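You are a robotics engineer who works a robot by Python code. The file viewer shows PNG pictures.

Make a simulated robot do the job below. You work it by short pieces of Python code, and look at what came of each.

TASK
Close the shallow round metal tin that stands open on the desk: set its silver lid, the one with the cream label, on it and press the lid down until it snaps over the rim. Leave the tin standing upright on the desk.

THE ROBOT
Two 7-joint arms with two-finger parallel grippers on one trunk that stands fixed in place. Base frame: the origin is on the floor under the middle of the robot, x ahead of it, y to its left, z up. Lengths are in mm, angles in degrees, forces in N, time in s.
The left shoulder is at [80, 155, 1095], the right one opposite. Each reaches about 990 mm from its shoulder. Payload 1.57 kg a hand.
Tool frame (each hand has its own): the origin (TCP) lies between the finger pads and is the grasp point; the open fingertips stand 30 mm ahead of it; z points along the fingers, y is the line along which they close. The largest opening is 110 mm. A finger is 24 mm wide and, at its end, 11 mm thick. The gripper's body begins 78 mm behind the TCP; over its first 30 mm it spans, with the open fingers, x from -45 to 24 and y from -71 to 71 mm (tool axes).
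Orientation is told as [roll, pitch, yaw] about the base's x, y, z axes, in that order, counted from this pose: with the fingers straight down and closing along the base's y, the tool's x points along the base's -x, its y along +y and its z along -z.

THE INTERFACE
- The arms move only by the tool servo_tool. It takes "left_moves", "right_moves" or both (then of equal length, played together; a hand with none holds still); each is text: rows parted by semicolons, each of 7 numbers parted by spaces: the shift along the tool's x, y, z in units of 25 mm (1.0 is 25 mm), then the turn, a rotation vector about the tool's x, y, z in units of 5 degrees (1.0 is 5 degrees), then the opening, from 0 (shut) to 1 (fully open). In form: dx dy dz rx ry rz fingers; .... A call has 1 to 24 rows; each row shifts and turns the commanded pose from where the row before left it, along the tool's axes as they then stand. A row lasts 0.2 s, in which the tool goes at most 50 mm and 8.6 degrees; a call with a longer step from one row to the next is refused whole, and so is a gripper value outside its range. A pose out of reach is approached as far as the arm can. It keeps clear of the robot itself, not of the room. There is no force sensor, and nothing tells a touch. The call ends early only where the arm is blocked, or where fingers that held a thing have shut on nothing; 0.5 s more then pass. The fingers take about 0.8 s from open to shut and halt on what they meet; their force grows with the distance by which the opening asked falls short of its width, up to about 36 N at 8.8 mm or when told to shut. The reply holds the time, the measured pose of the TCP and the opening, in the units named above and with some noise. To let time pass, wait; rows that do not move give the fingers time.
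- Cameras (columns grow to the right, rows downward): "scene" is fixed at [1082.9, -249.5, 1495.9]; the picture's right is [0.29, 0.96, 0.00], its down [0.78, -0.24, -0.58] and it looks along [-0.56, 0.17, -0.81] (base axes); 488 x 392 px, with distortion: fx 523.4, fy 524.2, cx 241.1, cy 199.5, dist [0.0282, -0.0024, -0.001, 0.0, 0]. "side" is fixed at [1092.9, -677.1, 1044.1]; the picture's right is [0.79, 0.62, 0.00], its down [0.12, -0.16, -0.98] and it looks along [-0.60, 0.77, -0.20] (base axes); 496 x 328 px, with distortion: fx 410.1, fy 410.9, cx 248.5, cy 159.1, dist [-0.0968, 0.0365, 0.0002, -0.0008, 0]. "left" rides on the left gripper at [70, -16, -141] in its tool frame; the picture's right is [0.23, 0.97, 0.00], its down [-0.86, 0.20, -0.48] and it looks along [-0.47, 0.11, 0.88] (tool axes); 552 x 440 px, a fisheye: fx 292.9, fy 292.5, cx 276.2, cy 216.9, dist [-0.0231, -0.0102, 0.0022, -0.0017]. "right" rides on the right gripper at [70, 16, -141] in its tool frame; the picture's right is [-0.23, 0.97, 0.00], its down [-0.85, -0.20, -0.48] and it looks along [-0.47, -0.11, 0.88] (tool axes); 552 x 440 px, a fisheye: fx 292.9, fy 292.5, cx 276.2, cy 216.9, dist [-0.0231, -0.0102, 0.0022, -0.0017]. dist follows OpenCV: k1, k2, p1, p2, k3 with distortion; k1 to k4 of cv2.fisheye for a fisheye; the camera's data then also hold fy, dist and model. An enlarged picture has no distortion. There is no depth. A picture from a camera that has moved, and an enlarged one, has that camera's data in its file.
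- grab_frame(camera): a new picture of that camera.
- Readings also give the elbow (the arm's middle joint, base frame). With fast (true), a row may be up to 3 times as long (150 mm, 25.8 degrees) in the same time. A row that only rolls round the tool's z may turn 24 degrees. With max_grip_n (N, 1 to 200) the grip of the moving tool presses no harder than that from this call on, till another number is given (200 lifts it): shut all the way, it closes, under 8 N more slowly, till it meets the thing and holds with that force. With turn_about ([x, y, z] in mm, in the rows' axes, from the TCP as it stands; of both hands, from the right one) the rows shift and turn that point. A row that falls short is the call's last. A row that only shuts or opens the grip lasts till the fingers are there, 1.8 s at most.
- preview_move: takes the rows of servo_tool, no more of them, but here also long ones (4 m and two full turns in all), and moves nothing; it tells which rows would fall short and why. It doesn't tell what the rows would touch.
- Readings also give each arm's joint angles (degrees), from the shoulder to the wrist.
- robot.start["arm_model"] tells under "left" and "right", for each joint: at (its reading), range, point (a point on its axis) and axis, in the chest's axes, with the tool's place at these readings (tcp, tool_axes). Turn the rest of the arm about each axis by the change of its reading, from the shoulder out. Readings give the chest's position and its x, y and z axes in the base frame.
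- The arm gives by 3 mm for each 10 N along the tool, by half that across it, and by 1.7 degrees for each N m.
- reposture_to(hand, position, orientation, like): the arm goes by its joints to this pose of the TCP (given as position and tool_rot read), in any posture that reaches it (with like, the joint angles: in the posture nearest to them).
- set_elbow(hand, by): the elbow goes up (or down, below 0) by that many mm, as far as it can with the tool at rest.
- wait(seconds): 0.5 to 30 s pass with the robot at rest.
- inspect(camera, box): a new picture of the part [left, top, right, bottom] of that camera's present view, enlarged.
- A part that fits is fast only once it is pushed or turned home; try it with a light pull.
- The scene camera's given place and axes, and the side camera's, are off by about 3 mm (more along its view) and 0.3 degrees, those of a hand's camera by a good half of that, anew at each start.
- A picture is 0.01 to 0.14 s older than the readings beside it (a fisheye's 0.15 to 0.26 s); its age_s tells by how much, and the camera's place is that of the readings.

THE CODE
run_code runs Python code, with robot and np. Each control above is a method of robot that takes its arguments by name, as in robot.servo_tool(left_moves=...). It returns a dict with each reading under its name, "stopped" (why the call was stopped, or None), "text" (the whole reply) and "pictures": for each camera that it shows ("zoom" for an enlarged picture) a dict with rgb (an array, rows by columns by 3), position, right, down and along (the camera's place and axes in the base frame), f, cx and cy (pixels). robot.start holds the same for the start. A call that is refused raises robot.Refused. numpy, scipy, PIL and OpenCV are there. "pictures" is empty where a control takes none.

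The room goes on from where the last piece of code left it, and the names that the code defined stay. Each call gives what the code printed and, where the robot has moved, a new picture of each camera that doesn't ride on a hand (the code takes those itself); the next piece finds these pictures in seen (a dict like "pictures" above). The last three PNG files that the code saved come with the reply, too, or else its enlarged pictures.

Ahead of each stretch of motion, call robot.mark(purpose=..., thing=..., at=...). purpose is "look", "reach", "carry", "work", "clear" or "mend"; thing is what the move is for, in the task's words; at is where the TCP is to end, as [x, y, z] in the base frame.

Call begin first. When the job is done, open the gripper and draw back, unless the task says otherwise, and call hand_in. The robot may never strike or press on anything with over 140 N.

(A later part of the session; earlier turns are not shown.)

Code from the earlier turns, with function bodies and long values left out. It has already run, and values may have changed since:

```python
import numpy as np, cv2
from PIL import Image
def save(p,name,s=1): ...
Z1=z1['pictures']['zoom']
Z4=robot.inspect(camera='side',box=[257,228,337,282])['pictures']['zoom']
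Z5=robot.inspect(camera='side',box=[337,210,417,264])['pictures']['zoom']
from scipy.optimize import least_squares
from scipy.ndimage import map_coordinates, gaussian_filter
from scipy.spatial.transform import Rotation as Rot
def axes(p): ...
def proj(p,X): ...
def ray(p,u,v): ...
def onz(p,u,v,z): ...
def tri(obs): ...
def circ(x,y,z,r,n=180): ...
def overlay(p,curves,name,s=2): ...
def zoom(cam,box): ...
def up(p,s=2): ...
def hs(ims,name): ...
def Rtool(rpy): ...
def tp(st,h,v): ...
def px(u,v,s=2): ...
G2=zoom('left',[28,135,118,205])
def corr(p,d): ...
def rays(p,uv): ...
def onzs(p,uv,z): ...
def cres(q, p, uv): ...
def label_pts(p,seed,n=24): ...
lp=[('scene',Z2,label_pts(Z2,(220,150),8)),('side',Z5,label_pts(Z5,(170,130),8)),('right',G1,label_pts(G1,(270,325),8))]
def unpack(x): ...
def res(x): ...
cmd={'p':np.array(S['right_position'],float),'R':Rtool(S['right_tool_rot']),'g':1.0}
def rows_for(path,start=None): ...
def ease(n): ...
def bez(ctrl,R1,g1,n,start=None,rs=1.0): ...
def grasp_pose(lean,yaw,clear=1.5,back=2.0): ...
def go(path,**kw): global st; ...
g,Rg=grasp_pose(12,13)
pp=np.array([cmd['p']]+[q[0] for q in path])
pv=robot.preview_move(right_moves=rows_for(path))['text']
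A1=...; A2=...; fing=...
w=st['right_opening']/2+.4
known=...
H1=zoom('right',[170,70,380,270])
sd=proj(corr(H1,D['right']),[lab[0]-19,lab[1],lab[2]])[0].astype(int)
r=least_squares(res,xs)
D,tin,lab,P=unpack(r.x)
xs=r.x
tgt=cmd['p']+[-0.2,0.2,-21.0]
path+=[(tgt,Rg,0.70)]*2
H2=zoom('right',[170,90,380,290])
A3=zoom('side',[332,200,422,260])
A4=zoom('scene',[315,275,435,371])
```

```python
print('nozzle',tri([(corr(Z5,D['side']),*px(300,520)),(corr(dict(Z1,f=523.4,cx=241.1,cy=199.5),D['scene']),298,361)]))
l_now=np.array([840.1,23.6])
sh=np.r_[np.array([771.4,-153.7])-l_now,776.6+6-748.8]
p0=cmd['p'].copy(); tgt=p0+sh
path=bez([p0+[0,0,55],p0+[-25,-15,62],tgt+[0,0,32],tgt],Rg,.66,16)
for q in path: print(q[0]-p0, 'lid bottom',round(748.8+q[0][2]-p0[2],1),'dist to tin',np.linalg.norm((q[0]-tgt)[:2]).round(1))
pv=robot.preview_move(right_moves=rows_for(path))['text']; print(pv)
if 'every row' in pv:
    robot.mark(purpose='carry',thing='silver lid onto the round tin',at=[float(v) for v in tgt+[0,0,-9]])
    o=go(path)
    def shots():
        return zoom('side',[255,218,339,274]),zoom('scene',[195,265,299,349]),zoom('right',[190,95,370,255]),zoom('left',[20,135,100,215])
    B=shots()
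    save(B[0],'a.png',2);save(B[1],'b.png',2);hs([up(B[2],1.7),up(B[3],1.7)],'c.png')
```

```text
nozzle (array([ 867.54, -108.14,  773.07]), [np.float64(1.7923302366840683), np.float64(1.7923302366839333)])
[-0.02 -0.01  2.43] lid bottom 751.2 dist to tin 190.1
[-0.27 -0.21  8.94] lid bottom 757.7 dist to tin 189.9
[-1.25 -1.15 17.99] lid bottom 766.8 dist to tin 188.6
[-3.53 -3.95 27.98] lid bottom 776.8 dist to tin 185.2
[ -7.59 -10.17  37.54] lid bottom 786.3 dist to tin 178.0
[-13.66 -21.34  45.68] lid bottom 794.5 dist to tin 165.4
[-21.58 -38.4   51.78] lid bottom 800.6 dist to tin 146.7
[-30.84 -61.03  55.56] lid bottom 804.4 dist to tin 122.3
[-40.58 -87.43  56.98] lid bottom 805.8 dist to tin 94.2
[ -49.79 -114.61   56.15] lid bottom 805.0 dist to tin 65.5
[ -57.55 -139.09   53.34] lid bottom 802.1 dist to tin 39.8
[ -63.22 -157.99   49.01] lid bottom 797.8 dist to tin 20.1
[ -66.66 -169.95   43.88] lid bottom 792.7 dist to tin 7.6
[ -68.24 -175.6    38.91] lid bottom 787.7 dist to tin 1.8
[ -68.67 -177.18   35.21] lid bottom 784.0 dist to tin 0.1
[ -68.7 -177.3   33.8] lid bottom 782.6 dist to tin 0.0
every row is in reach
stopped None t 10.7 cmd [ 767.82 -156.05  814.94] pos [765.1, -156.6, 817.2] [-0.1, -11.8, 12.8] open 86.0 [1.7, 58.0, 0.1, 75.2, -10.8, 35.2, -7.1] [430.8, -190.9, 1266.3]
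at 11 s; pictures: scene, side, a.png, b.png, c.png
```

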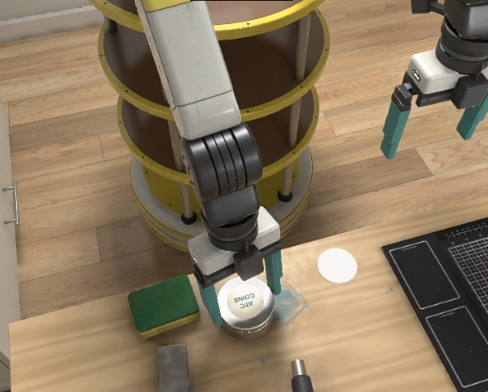

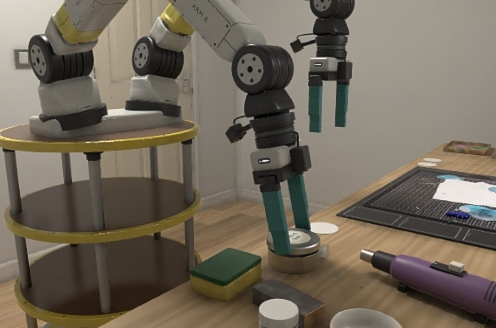

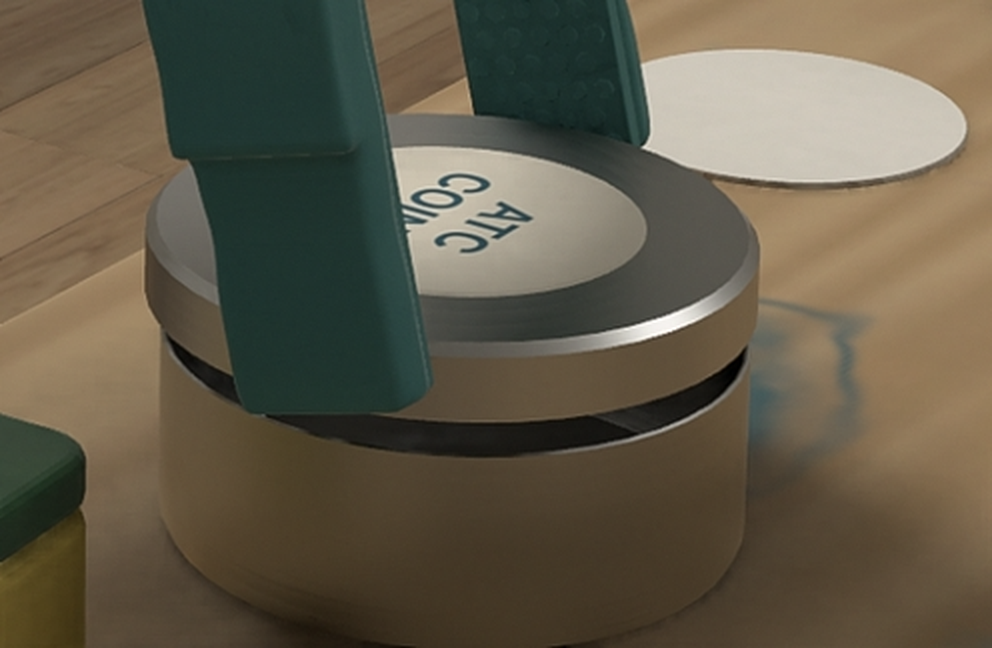

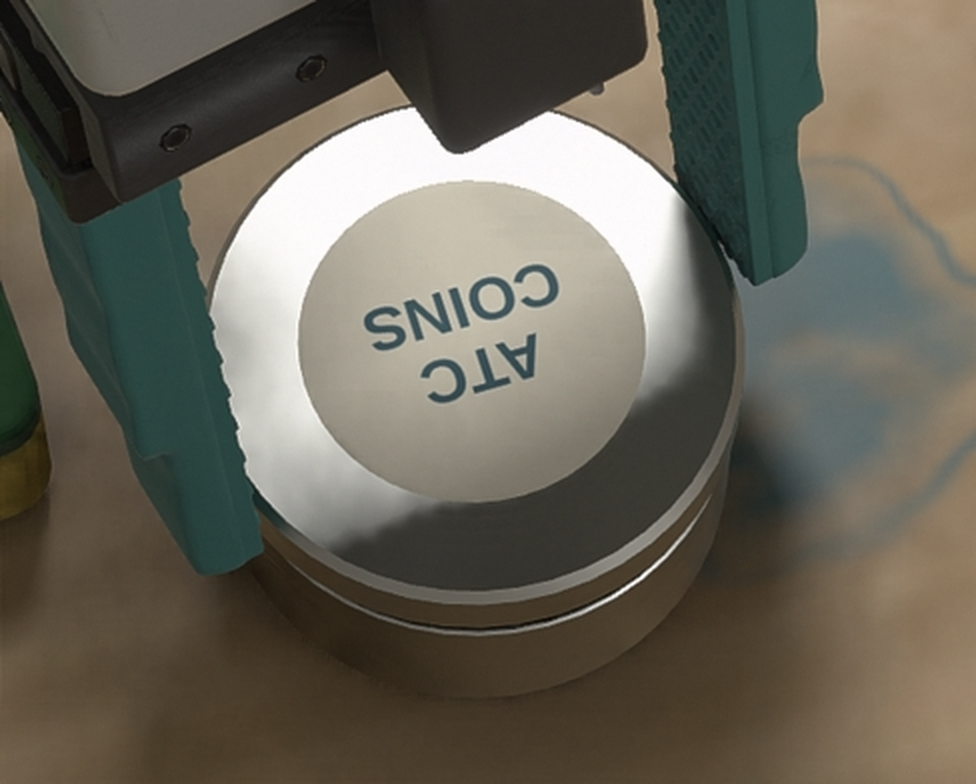

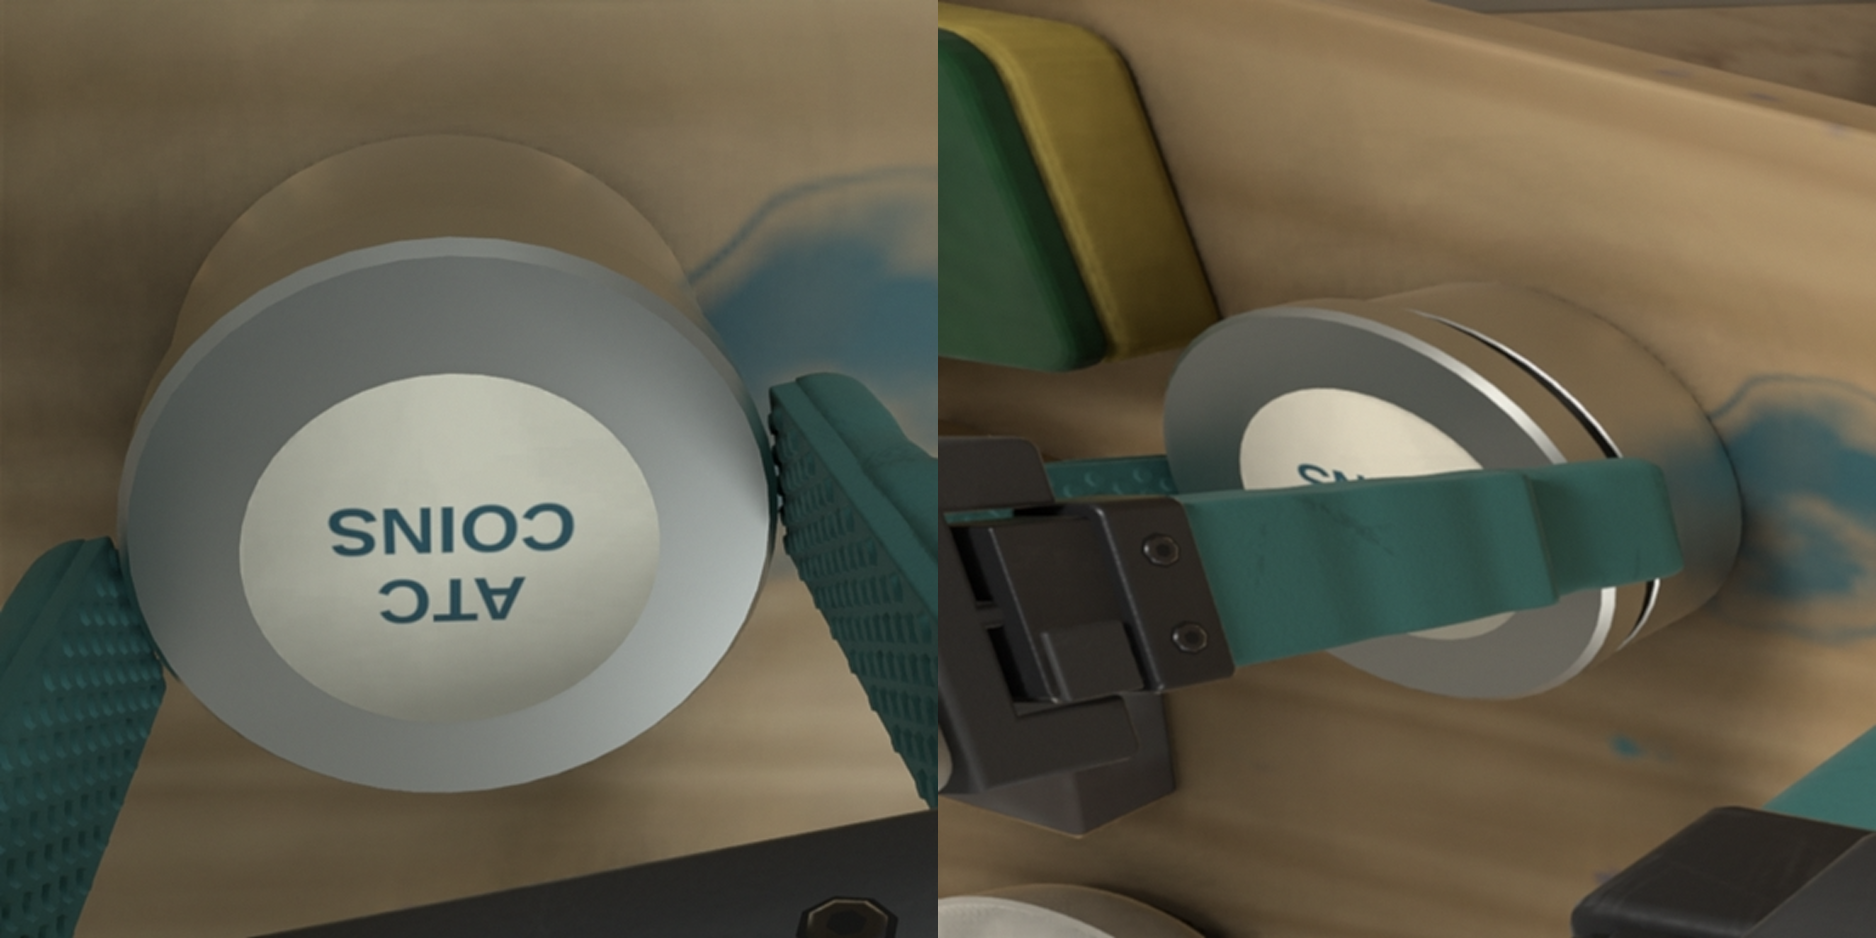

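```python
def circ3(c,r,tilt=(0,0),dz=0,ang=None):
    a=np.linspace(0,2*np.pi,120,endpoint=False) if ang is None else ang
    R=Rot.from_rotvec(np.radians([tilt[0],tilt[1],0])).as_matrix()
    return np.array(c[:3])+np.c_[r*np.cos(a),r*np.sin(a),np.full(len(a),dz)]@R.T
def edges(p,C,rng=5,thr=4,ridge=False):
    uv=proj(p,C); t=np.roll(uv,-1,0)-np.roll(uv,1,0); n=np.c_[t[:,1],-t[:,0]]; n/=np.linalg.norm(n,axis=1)[:,None]
    im=gaussian_filter(p['rgb'].astype(float),(.7,.7,0)); s=np.arange(-rng,rng+.01,.1); out=[]
    for q,m in zip(uv,n):
        w=q+s[:,None]*m
        v=np.stack([map_coordinates(im[...,k],[w[:,1],w[:,0]],order=1) for k in range(3)],1)
        if ((v[:,1]-v[:,0])>14).any(): continue
        v=gaussian_filter(v,(5,0),mode='nearest')
        gmag=np.linalg.norm(np.gradient(v,axis=0),axis=1)*10
        if ridge: gmag=-np.gradient(np.gradient(v.mean(1)))*100
        i=gmag.argmax()
        if gmag[i]>thr and 8<i<len(s)-9: out.append(w[i])
    return np.array(out)
def dist2curve(p,C,pts,off=(0,0)):
    uv=proj(p,C)+off; t=np.roll(uv,-1,0)-np.roll(uv,1,0); n=np.c_[t[:,1],-t[:,0]]; n/=np.linalg.norm(n,axis=1)[:,None]
    i=np.linalg.norm(pts[:,None]-uv[None],axis=2).argmin(1); return ((pts-uv[i])*n[i]).sum(1)
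def fixleft(p):
    q=dict(p)
    for k in('position','right','down','along'): q[k]=G2[k]
    return q
fine=np.linspace(0,2*np.pi,480,endpoint=False)
# local correction of each camera so that the tin's rim (centre line) fits exactly
loc={}
ims=[]
for c,p in (('side',Z4),('scene',Z1),('left',G2)):
    q=corr(p,D[c]); E=edges(q,circ3(tin,40.6),4,2,True)
    f=lambda x: dist2curve(corr(p,D[c]+[x[0],x[1],0,0,0,0]),circ3(tin,x[2],ang=fine),E)
    rr=least_squares(f,[0,0,40.6],loss='soft_l1',f_scale=.3); print(c,len(E),rr.x,np.median(abs(rr.fun)))
    loc[c]=D[c]+[rr.x[0],rr.x[1],0,0,0,0]
def lidfit(B,guess,show=True):
    V=[corr(B[0],loc['side']),corr(B[1],loc['scene']),corr(fixleft(B[3]),loc['left'])]
    x=np.r_[guess,0,0,27.1]
    for rng in (9,4):
        Es=[edges(q,circ3(x,x[5],x[3:5]),rng,6) for q in V]
        rr=least_squares(lambda x:np.concatenate([dist2curve(q,circ3(x,x[5],x[3:5],ang=fine),E) for q,E in zip(V,Es) if len(E)]),x,loss='soft_l1',f_scale=.4); x=rr.x
    print('lid',x,'rel tin',x[:3]-tin[:3],[len(E) for E in Es],np.median(abs(rr.fun)))
    if show:
        cv=[circ3(x,x[5],x[3:5]),circ3(x,42.6,x[3:5],-10.7),circ3(tin,40.6),circ3(tin,41,dz=-27.5)]
        overlay(V[0],cv,'a.png');overlay(V[1],cv,'b.png');overlay(V[2],cv,'c.png')
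    return x
x=lidfit(B,[770.5,-153.7,793])
```

```text
side 104 [ 0.36  0.28 40.65] 0.35598863251778384
scene 110 [-0.43  0.83 40.55] 0.5963731444493798
left 120 [-0.01 -0.15 40.68] 0.16458940690850998
lid [ 770.72 -154.6   793.      0.24   -0.57   27.09] rel tin [-0.35 -0.9  16.35] [69, 119, 63] 0.44865148716918724
at 11 s; pictures: a.png, b.png, c.png
```

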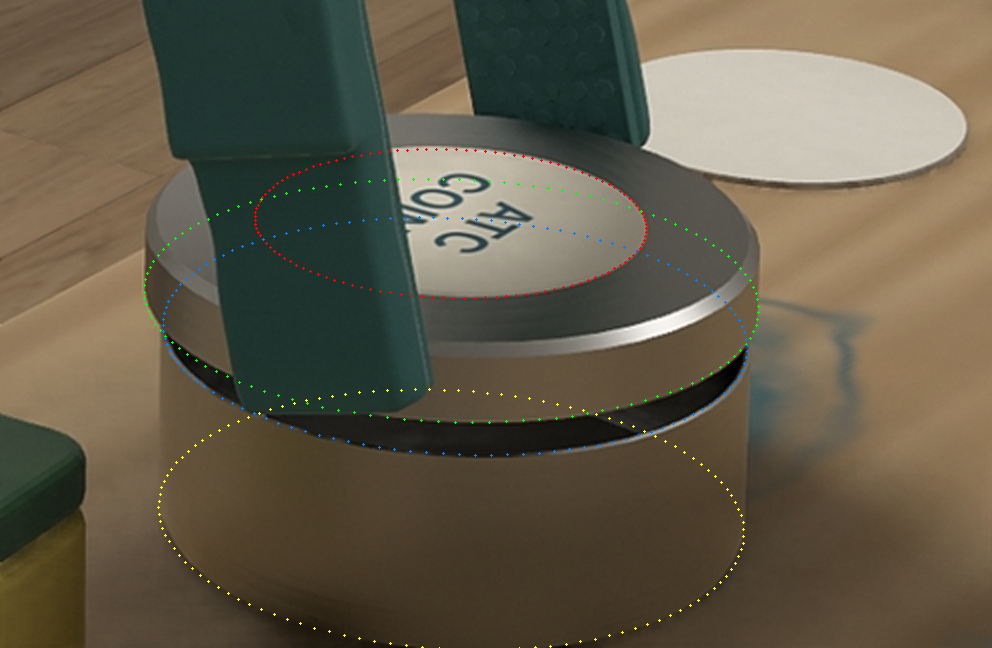

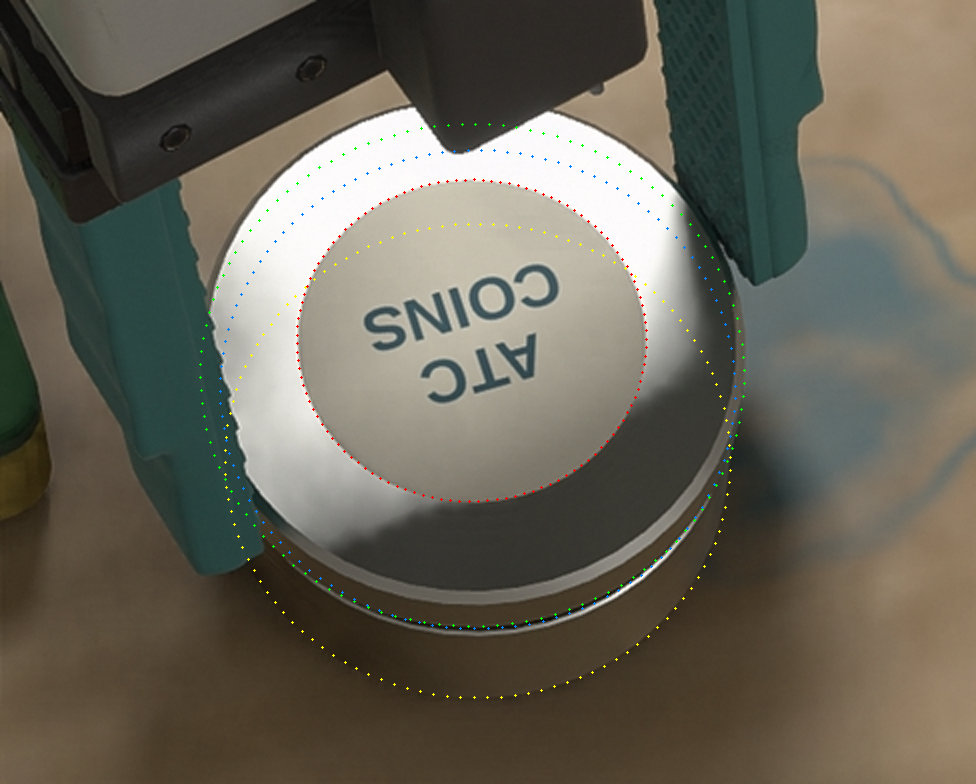

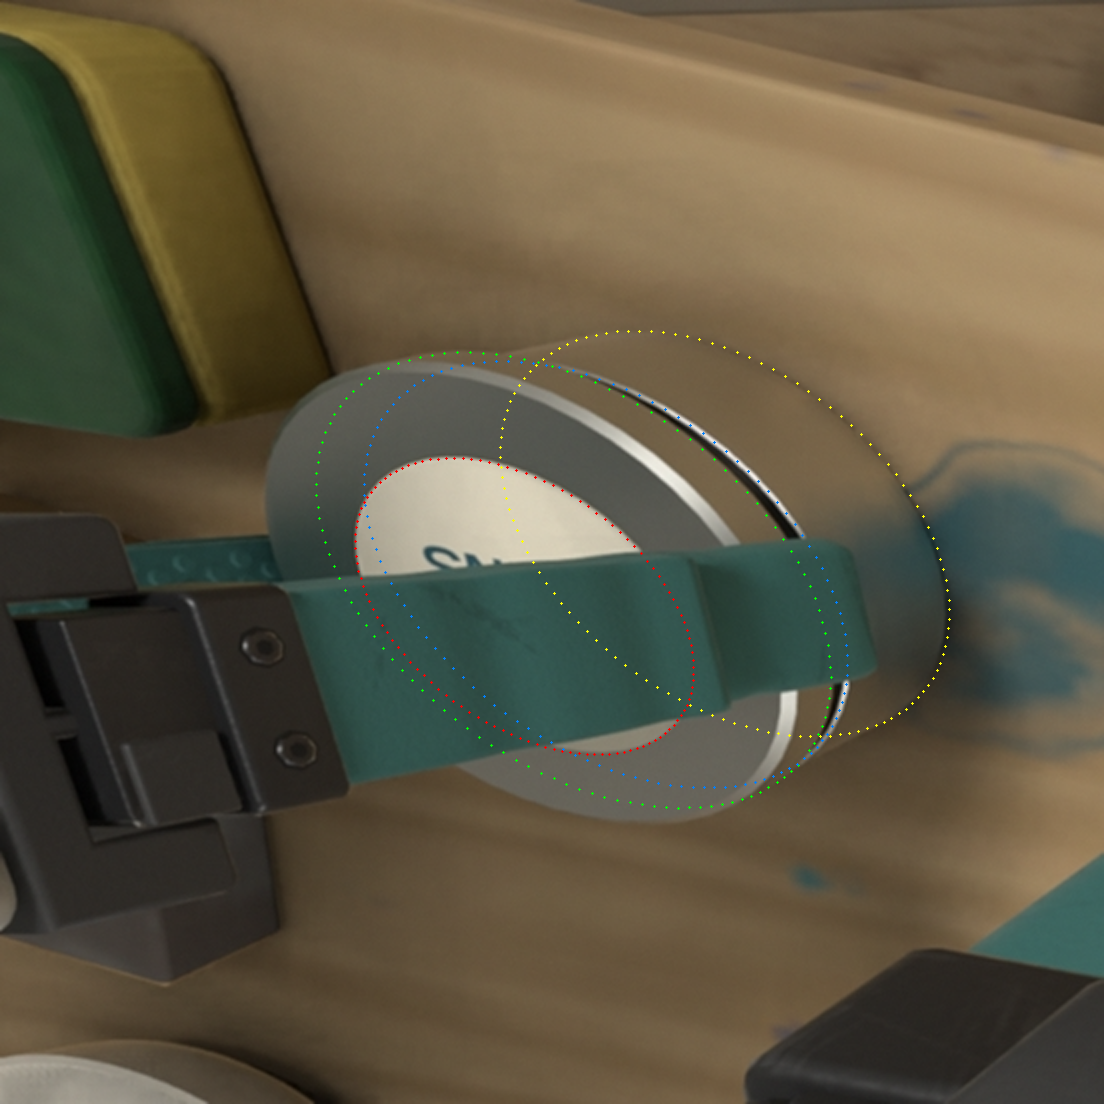

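```python
q=corr(B[1],D['scene']); a=np.radians(np.linspace(-75,40,50))
E1=edges(q,circ3(tin,40.6,ang=a)[:],2.5,3,True)[1:-1]
q=corr(Z1,D['scene']); a=np.radians(np.linspace(110,230,50))
E2=edges(q,circ3(tin,40.6,ang=a),2.5,2,True)[1:-1]
def f(x):
    d=D['scene']+[x[0],x[1],0,0,0,0]; C=circ3(tin,x[2],ang=fine)
    return np.r_[dist2curve(corr(B[1],d),C,E1),dist2curve(corr(Z1,d),C,E2)]
rr=least_squares(f,[0,0,40.6],loss='soft_l1',f_scale=.3);print(rr.x,len(E1),len(E2),np.median(abs(rr.fun)))
loc['scene']=D['scene']+[rr.x[0],rr.x[1],0,0,0,0]
x=lidfit(B,[770.5,-153.7,793],False)
```

```text
[ 0.07  0.11 40.63] 45 20 0.15227918491970205
lid [ 770.29 -153.98  793.05   -0.08    0.37   27.03] rel tin [-0.78 -0.28 16.4 ] [69, 118, 63] 0.24844276597342443
at 11 s; pictures: none, as the robot has not moved
```

```python
p_h=cmd['p'].copy(); st_h=st; x_h=x.copy()
tgt=p_h+[.8,.35,-9.5]
robot.mark(purpose='carry',thing='silver lid onto the round tin',at=[float(v) for v in tgt])
o=go([(p_h+[.6,.25,-1.5],Rg,.66),(p_h+[.8,.35,-4],Rg,.66),(p_h+[.8,.35,-6],Rg,.66),(p_h+[.8,.35,-8],Rg,.66),(tgt,Rg,.66)])
def shots():
    return zoom('side',[255,222,339,278]),zoom('scene',[195,265,299,349]),zoom('right',[190,95,370,255]),zoom('left',[20,135,100,215])
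B2=shots(); x=lidfit(B2,[771,-153.7,784.5],False)
save(B2[0],'a.png',2);save(B2[1],'b.png',2);hs([up(B2[2],1.7),up(B2[3],1.7)],'c.png')
```

```text
stopped None t 11.9 cmd [ 768.62 -155.7   805.44] pos [766.7, -155.4, 810.9] [-0.1, -11.8, 12.8] open 86.0 [1.8, 59.0, 0.1, 74.3, -10.8, 35.2, -7.2] [438.1, -193.2, 1263.8]
lid [ 772.2  -153.67  787.26    0.04    0.22   27.05] rel tin [ 1.13  0.03 10.61] [69, 119, 61] 0.2682325837742672
at 12 s; pictures: scene, side, a.png, b.png, c.png
```

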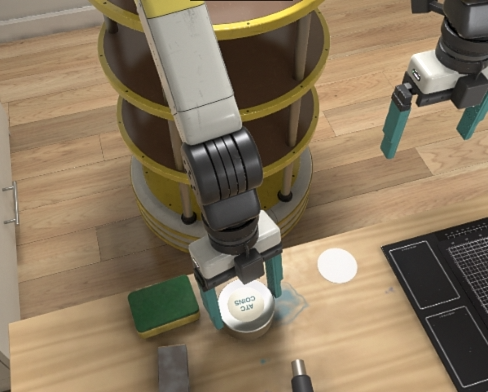

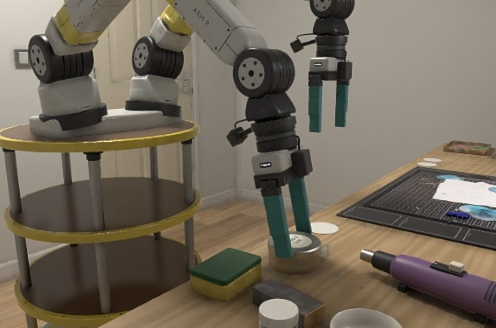

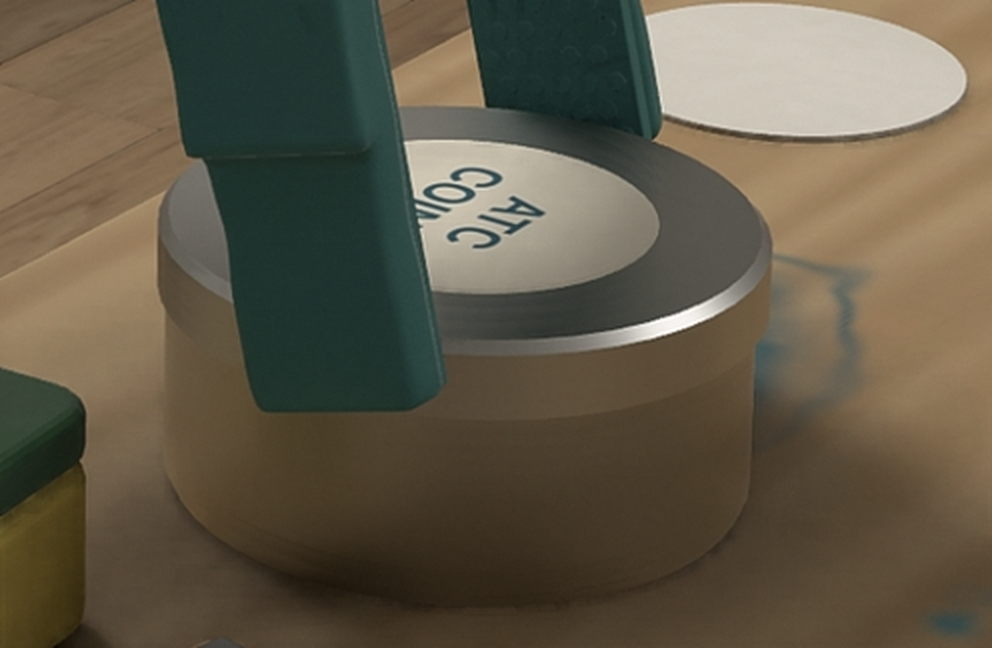

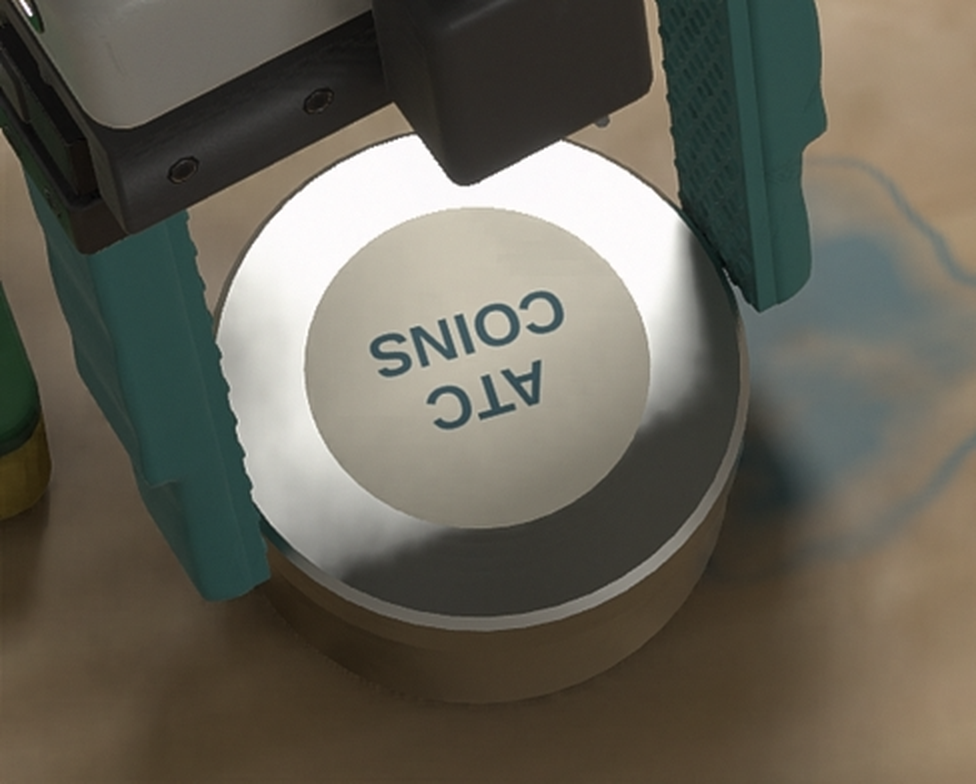

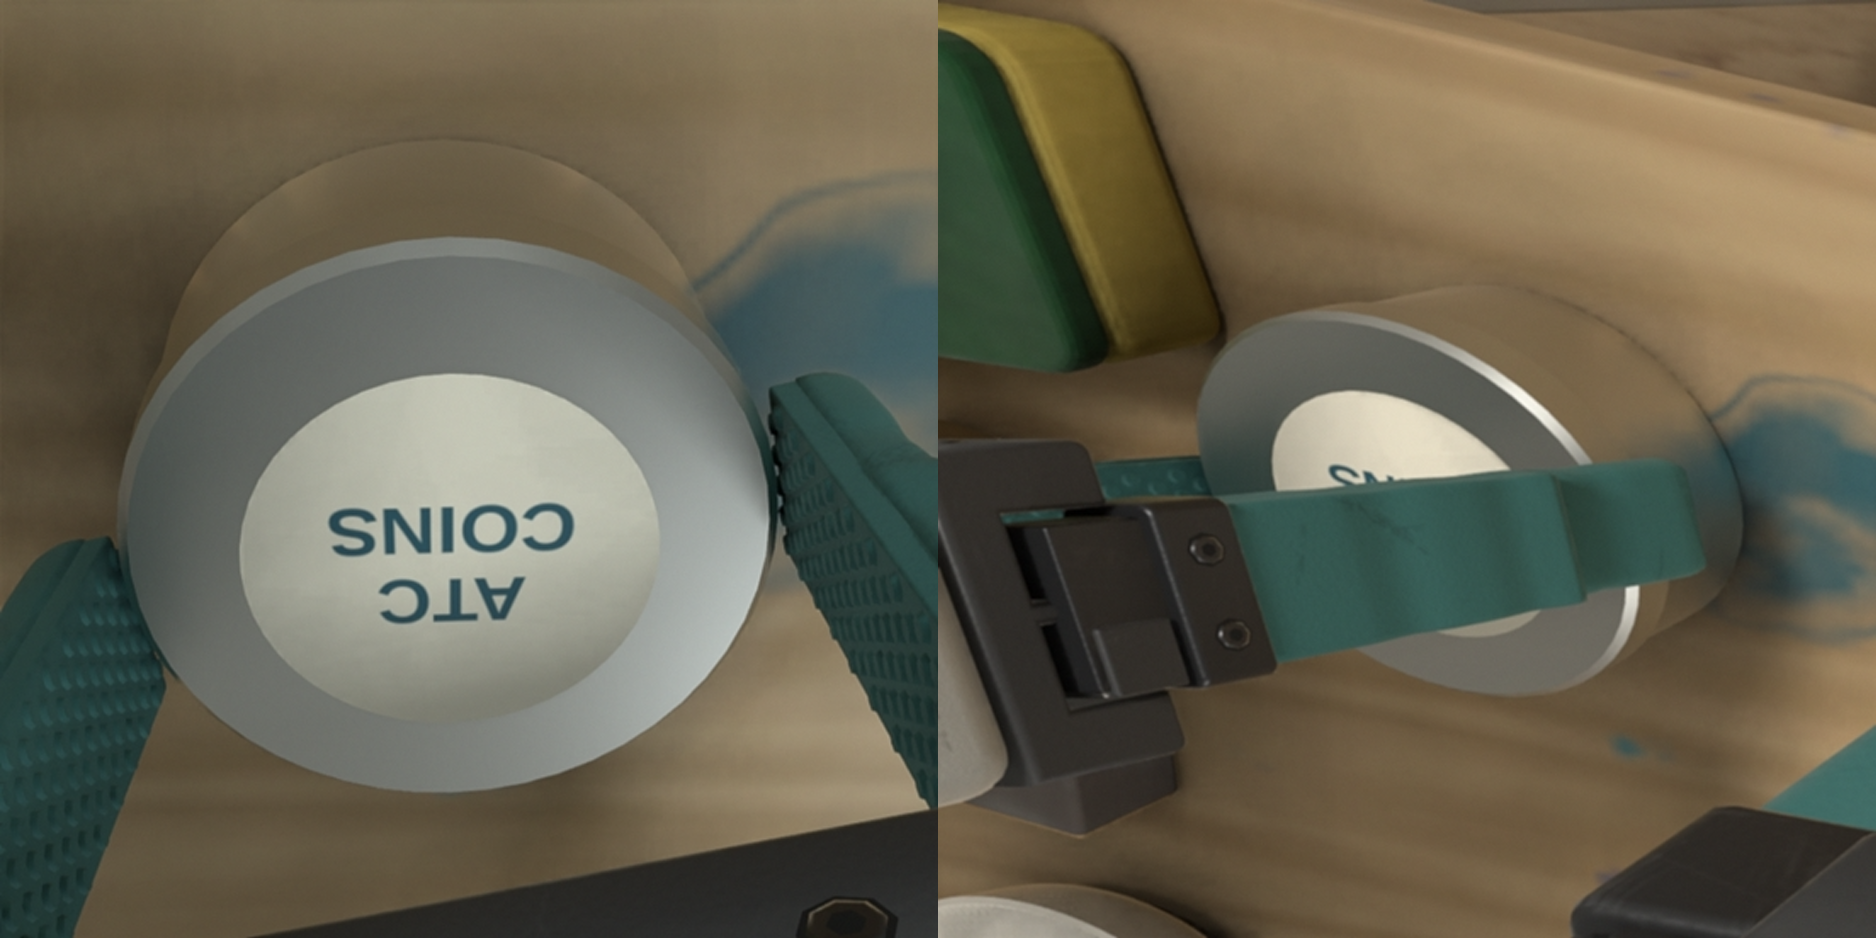

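```python
def avgzoom(cam,box,n=4):
    ps=[zoom(cam,box) for _ in range(n)]; q=dict(ps[0]); q['rgb']=np.mean([p['rgb'] for p in ps],0).round().astype(np.uint8); return q
def stretch(im,lo=1,hi=99):
    a,b=np.percentile(im,[lo,hi]); return np.clip((im-a)*255./(b-a),0,255).astype(np.uint8)
def sil(p,c,r,zs,rng=4):
    o=np.array(p['position']); d=np.array(c[:2])-o[:2]; L=np.linalg.norm(d); d/=L; n=np.array([d[1],-d[0]]); out=[]
    im=gaussian_filter(p['rgb'].astype(float),(.6,.6,0))
    for sg in(-1,1):
        s=np.arange(-rng/2,rng/2,.02); prof=0
        for z in zs:
            X=np.c_[np.array(c[:2])+np.outer(sg*r+s,n),np.full(len(s),z)]; w=proj(p,X)
            v=np.stack([map_coordinates(im[...,k],[w[:,1],w[:,0]],order=3) for k in range(3)],1)
            prof=prof+np.linalg.norm(np.gradient(v,axis=0),axis=1)
        out.append(sg*r+s[prof.argmax()])
    return np.round([np.mean(out),(out[1]-out[0])/2],2),n
for nm,b,zl in (('hover',B,793),('rest',B2,787.3),('now',shots(),787.3)):
    q=corr(b[0],loc['side']); print(nm,'side tin',sil(q,tin,41,np.arange(764,774,1.)),'lid',sil(q,tin,42.6,np.arange(zl-9,zl-3,.5))[0])
B3=shots(); x=lidfit(B3,[772,-153.7,787],False)
for b in (B,B3):
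    V=[corr(b[1],loc['scene']),corr(fixleft(b[3]),loc['left'])]; An=[np.radians(np.linspace(-65,35,40)),np.radians(np.linspace(55,165,40))]
    Es=[edges(q,circ3(tin,41,dz=-27.5,ang=a),4,1.)[1:-1] for q,a in zip(V,An)]
    rr=least_squares(lambda d:np.concatenate([dist2curve(q,circ3(tin[:3]+[d[0],d[1],0],d[2],dz=-27.5,ang=fine),E) for q,E in zip(V,Es)]),[0,0,41],loss='soft_l1',f_scale=.3);print('base',rr.x,[len(E) for E in Es])
a=up(B3[0],4); hs([stretch(a[400:1000,200:600]),stretch(a[400:1000,1300:1700])],'a.png')
Image.fromarray(stretch(up(B3[3],3)[400:1400,600:1600])).save('b.png')
```

```text
hover side tin (array([ 0.08, 41.16]), array([0.85, 0.52])) lid [-0.66 42.64]
rest side tin (array([ 0.83, 41.19]), array([0.85, 0.52])) lid [ 1.19 42.67]
now side tin (array([ 0.83, 41.21]), array([0.85, 0.52])) lid [ 1.19 42.67]
lid [ 772.2  -153.67  787.26    0.05    0.23   27.05] rel tin [ 1.13  0.03 10.61] [69, 119, 63] 0.2692899282326052
base [-0.75 -0.27 41.01] [37, 31]
base [ 0.1  -0.02 40.99] [38, 32]
at 12 s; pictures: a.png, b.png
```

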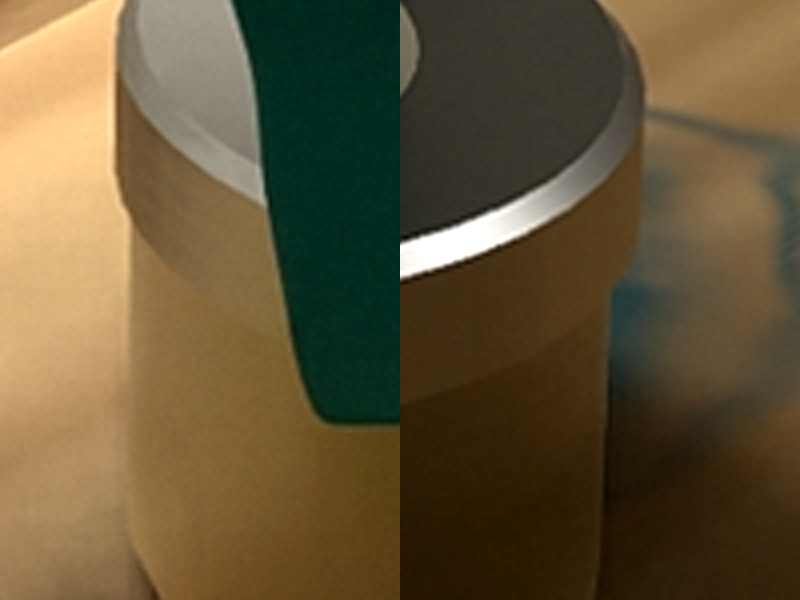

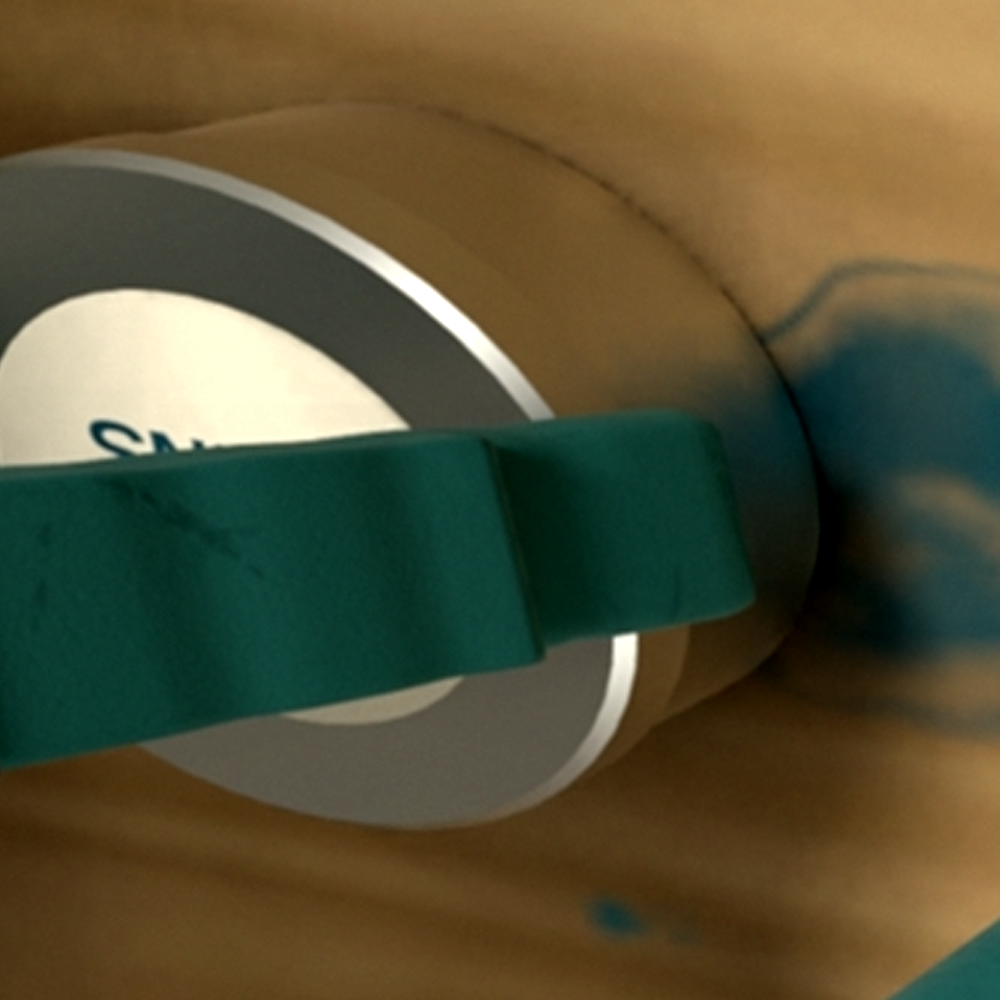

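```python
p_r=cmd['p'].copy(); tgt=p_r+[0,0,-13]
robot.mark(purpose='work',thing='press the silver lid down over the rim of the tin',at=[766.7,-155.4,802.0])
o=go([(p_r+[0,0,-d],Rg,.66) for d in (1.5,4,6.5,9,11.5,13)])
B4=shots()
zg=787.26+o['right_position'][2]-810.9
save(B4[0],'a.png',2);save(B4[1],'b.png',2);hs([up(B4[2],1.7),up(B4[3],1.7)],'c.png')
x=lidfit(B4,[772,-153.7,zg],False)
```

```text
stopped None t 13.5 cmd [ 768.62 -155.7   792.44] pos [769.0, -156.0, 808.1] [-0.2, -12.5, 13.1] open 86.3 [1.9, 59.4, 0.2, 74.2, -10.9, 34.3, -7.5] [437.4, -191.3, 1256.4]
lid [ 773.44 -153.43  787.01   -0.03    0.59   27.04] rel tin [ 2.37  0.26 10.36] [69, 120, 63] 0.21502687026136247
at 13 s; pictures: scene, side, a.png, b.png, c.png
```

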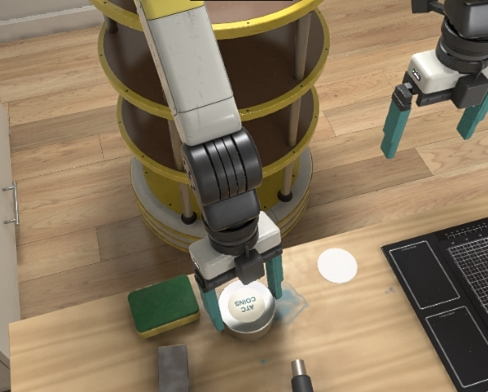

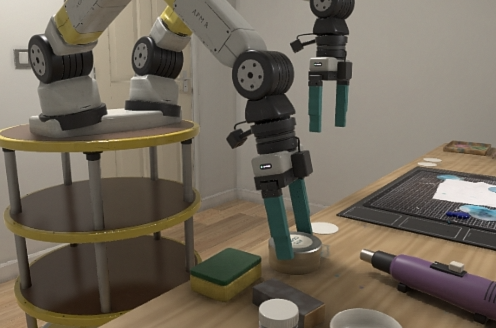

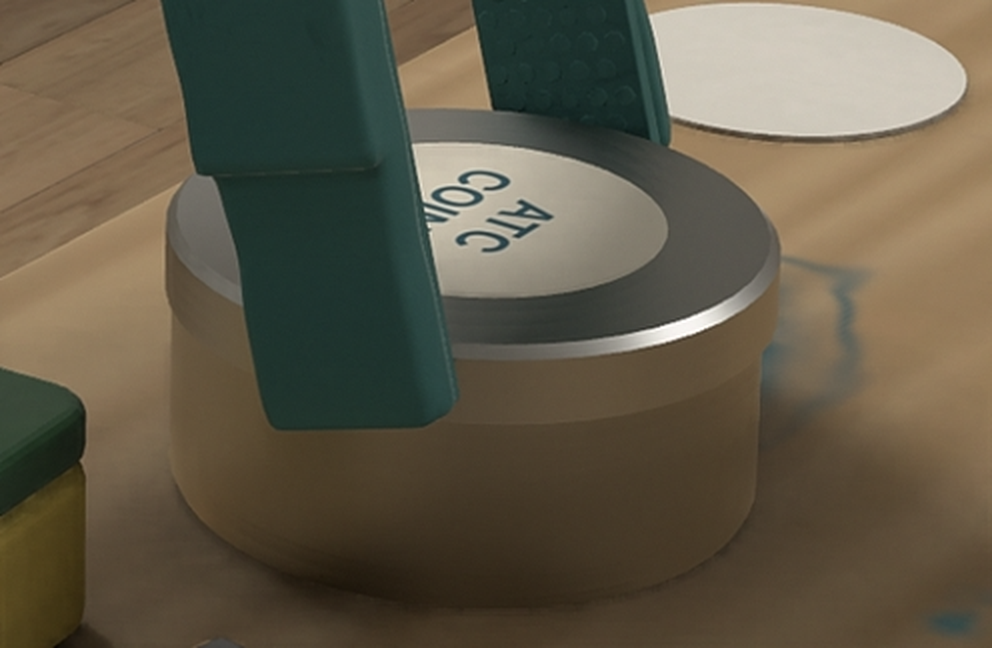

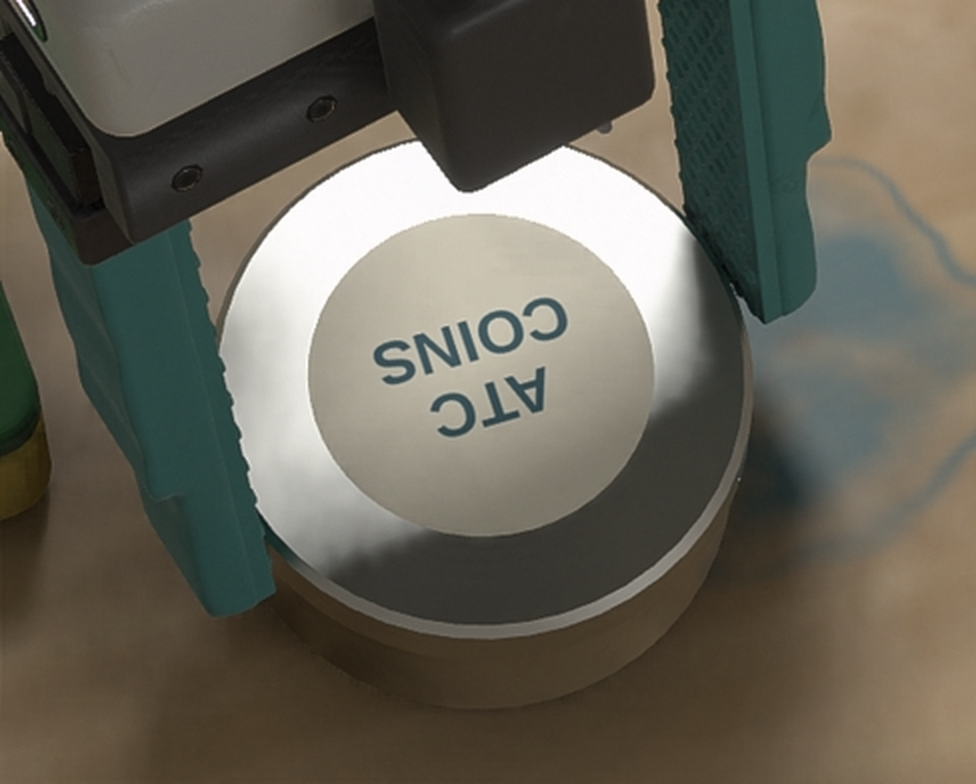

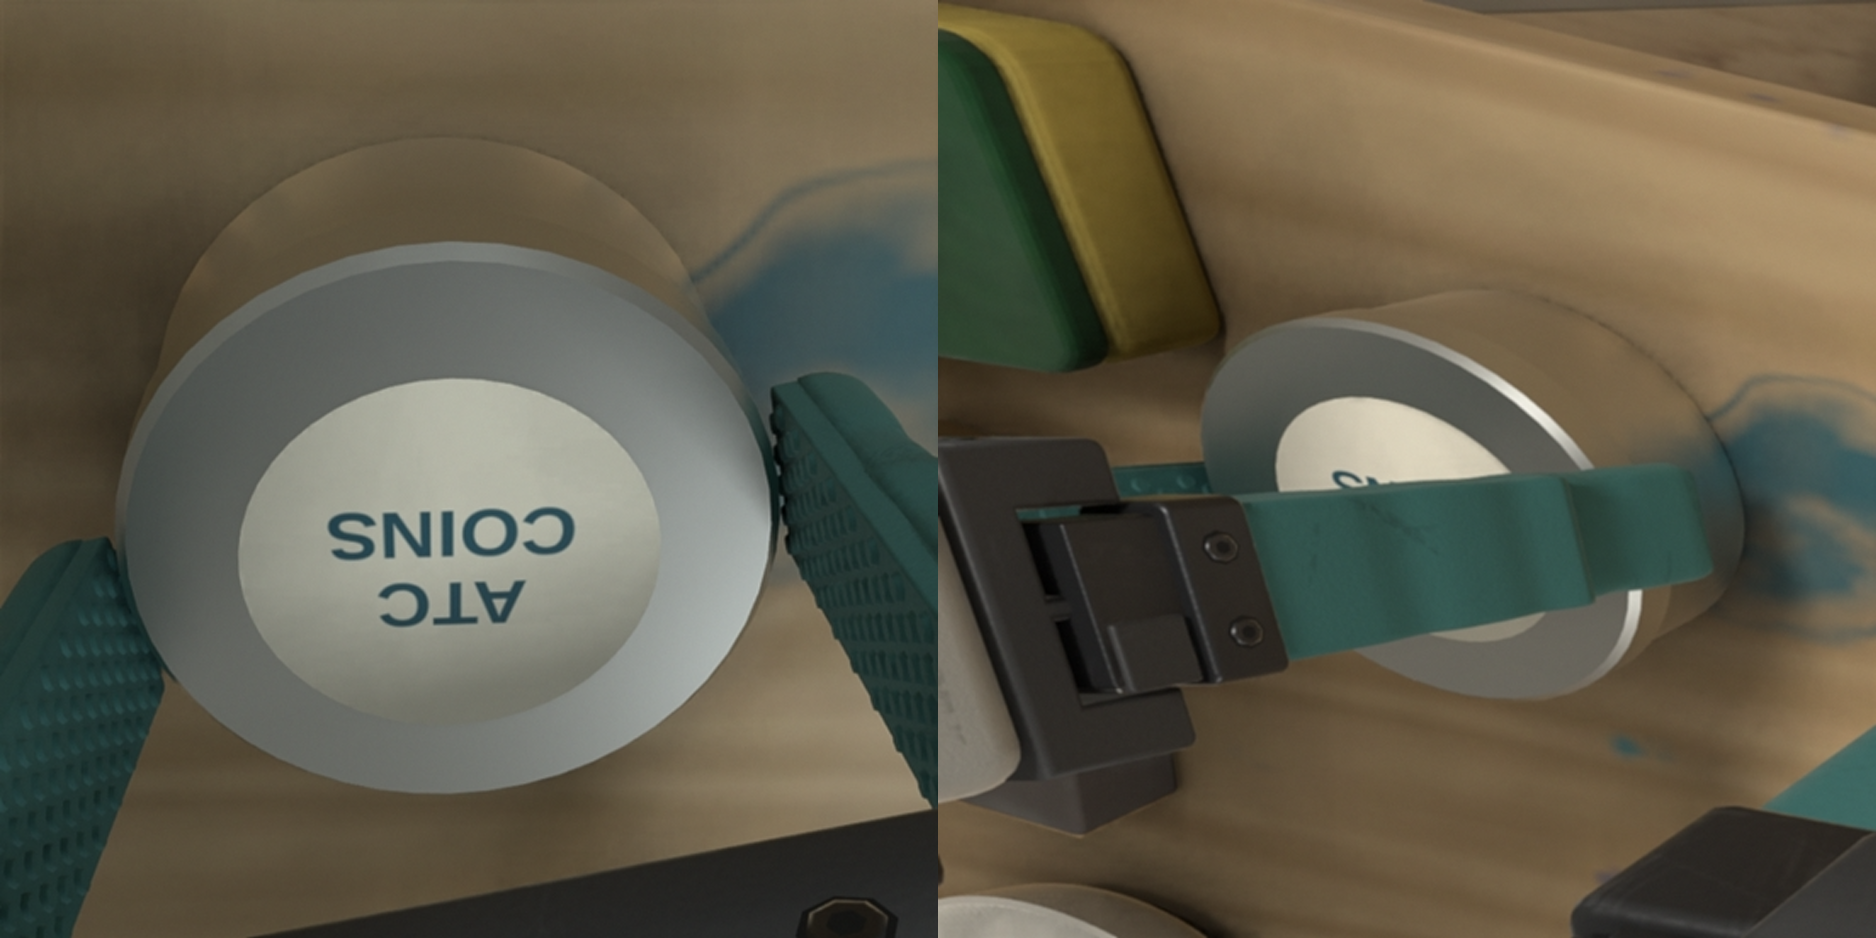

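```python
def report(b,guess):
    x=lidfit(b,guess,False); zl=x[2]
    q=corr(b[0],loc['side']); c=np.r_[x[:2],0]
    print('side: tin rel lid label',sil(q,c,41,np.arange(756,766,1.))[0],'lid',sil(q,c,42.6,np.arange(zl-9,zl-3,.5))[0])
    V=[corr(b[1],loc['scene']),corr(fixleft(b[3]),loc['left'])]; An=[np.radians(np.linspace(-65,35,40)),np.radians(np.linspace(55,165,40))]
    c=np.r_[x[0]-1,x[1],tin[2]]
    Es=[edges(q,circ3(c,41,dz=-27.5,ang=a),4,1.)[1:-1] for q,a in zip(V,An)]
    rr=least_squares(lambda d:np.concatenate([dist2curve(q,circ3(tin[:3]+[d[0],d[1],0],d[2],dz=-27.5,ang=fine),E) for q,E in zip(V,Es) if len(E)]),[0,0,41],loss='soft_l1',f_scale=.3)
    t=tin[:2]+rr.x[:2]+[.75,.27]; print('tin now',t,'lid-tin',x[:2]-t); return x
B5=shots(); x=report(B5,[773.4,-153.4,787]); report(B4,[773.4,-153.4,787])
print(st['text']); print(st_h['chest position'],st_h['chest axes'])
print(B4[2]['position'],B5[2]['position'])
save(B5[0],'a.png',2)
```

```text
lid [ 773.44 -153.43  787.01   -0.03    0.59   27.04] rel tin [ 2.37  0.26 10.36] [69, 119, 63] 0.20455593787092044
side: tin rel lid label [-0.49 41.15] lid [ 0.14 42.62]
tin now [ 773.11 -153.38] lid-tin [ 0.33 -0.06]
lid [ 773.44 -153.44  787.01   -0.03    0.59   27.04] rel tin [ 2.37  0.26 10.36] [69, 120, 63] 0.20199143177238402
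side: tin rel lid label [-0.49 41.15] lid [ 0.14 42.62]
tin now [ 773.16 -153.38] lid-tin [ 0.28 -0.06]
time_s: 13.5
left_position: [669.5, 147.7, 956.0]
left_tool_rot: [0.0, 0.1, 0.1]
left_opening: 110.2
left_joint angles: [-5.9, 40.3, -5.5, 85.5, -6.9, 54.8, 5.7]
left_elbow: [365.5, 174.6, 1366.2]
right_position: [769.0, -156.0, 808.1]
right_tool_rot: [-0.2, -12.5, 13.1]
right_opening: 86.3
right_joint angles: [1.9, 59.4, 0.2, 74.2, -10.9, 34.3, -7.5]
right_elbow: [437.4, -191.3, 1256.4]
right joints allow a turn about the tool's z of: [220.0, -190.0]
chest position: [82.0, 0.2, 1095.0]
chest axes: [[1.0, 0.0, -0.0021], [0.0, 1.0, -0.0002], [0.0021, 0.0002, 1.0]]
[84.7, -0.6, 1095.6] [[1.0, 0.0, -0.0042], [0.0, 1.0, 0.0001], [0.0042, -0.0001, 1.0]]
[ 669.4 -161.6  931.4] [ 669.4 -161.6  931.4]
at 13 s; pictures: a.png
```

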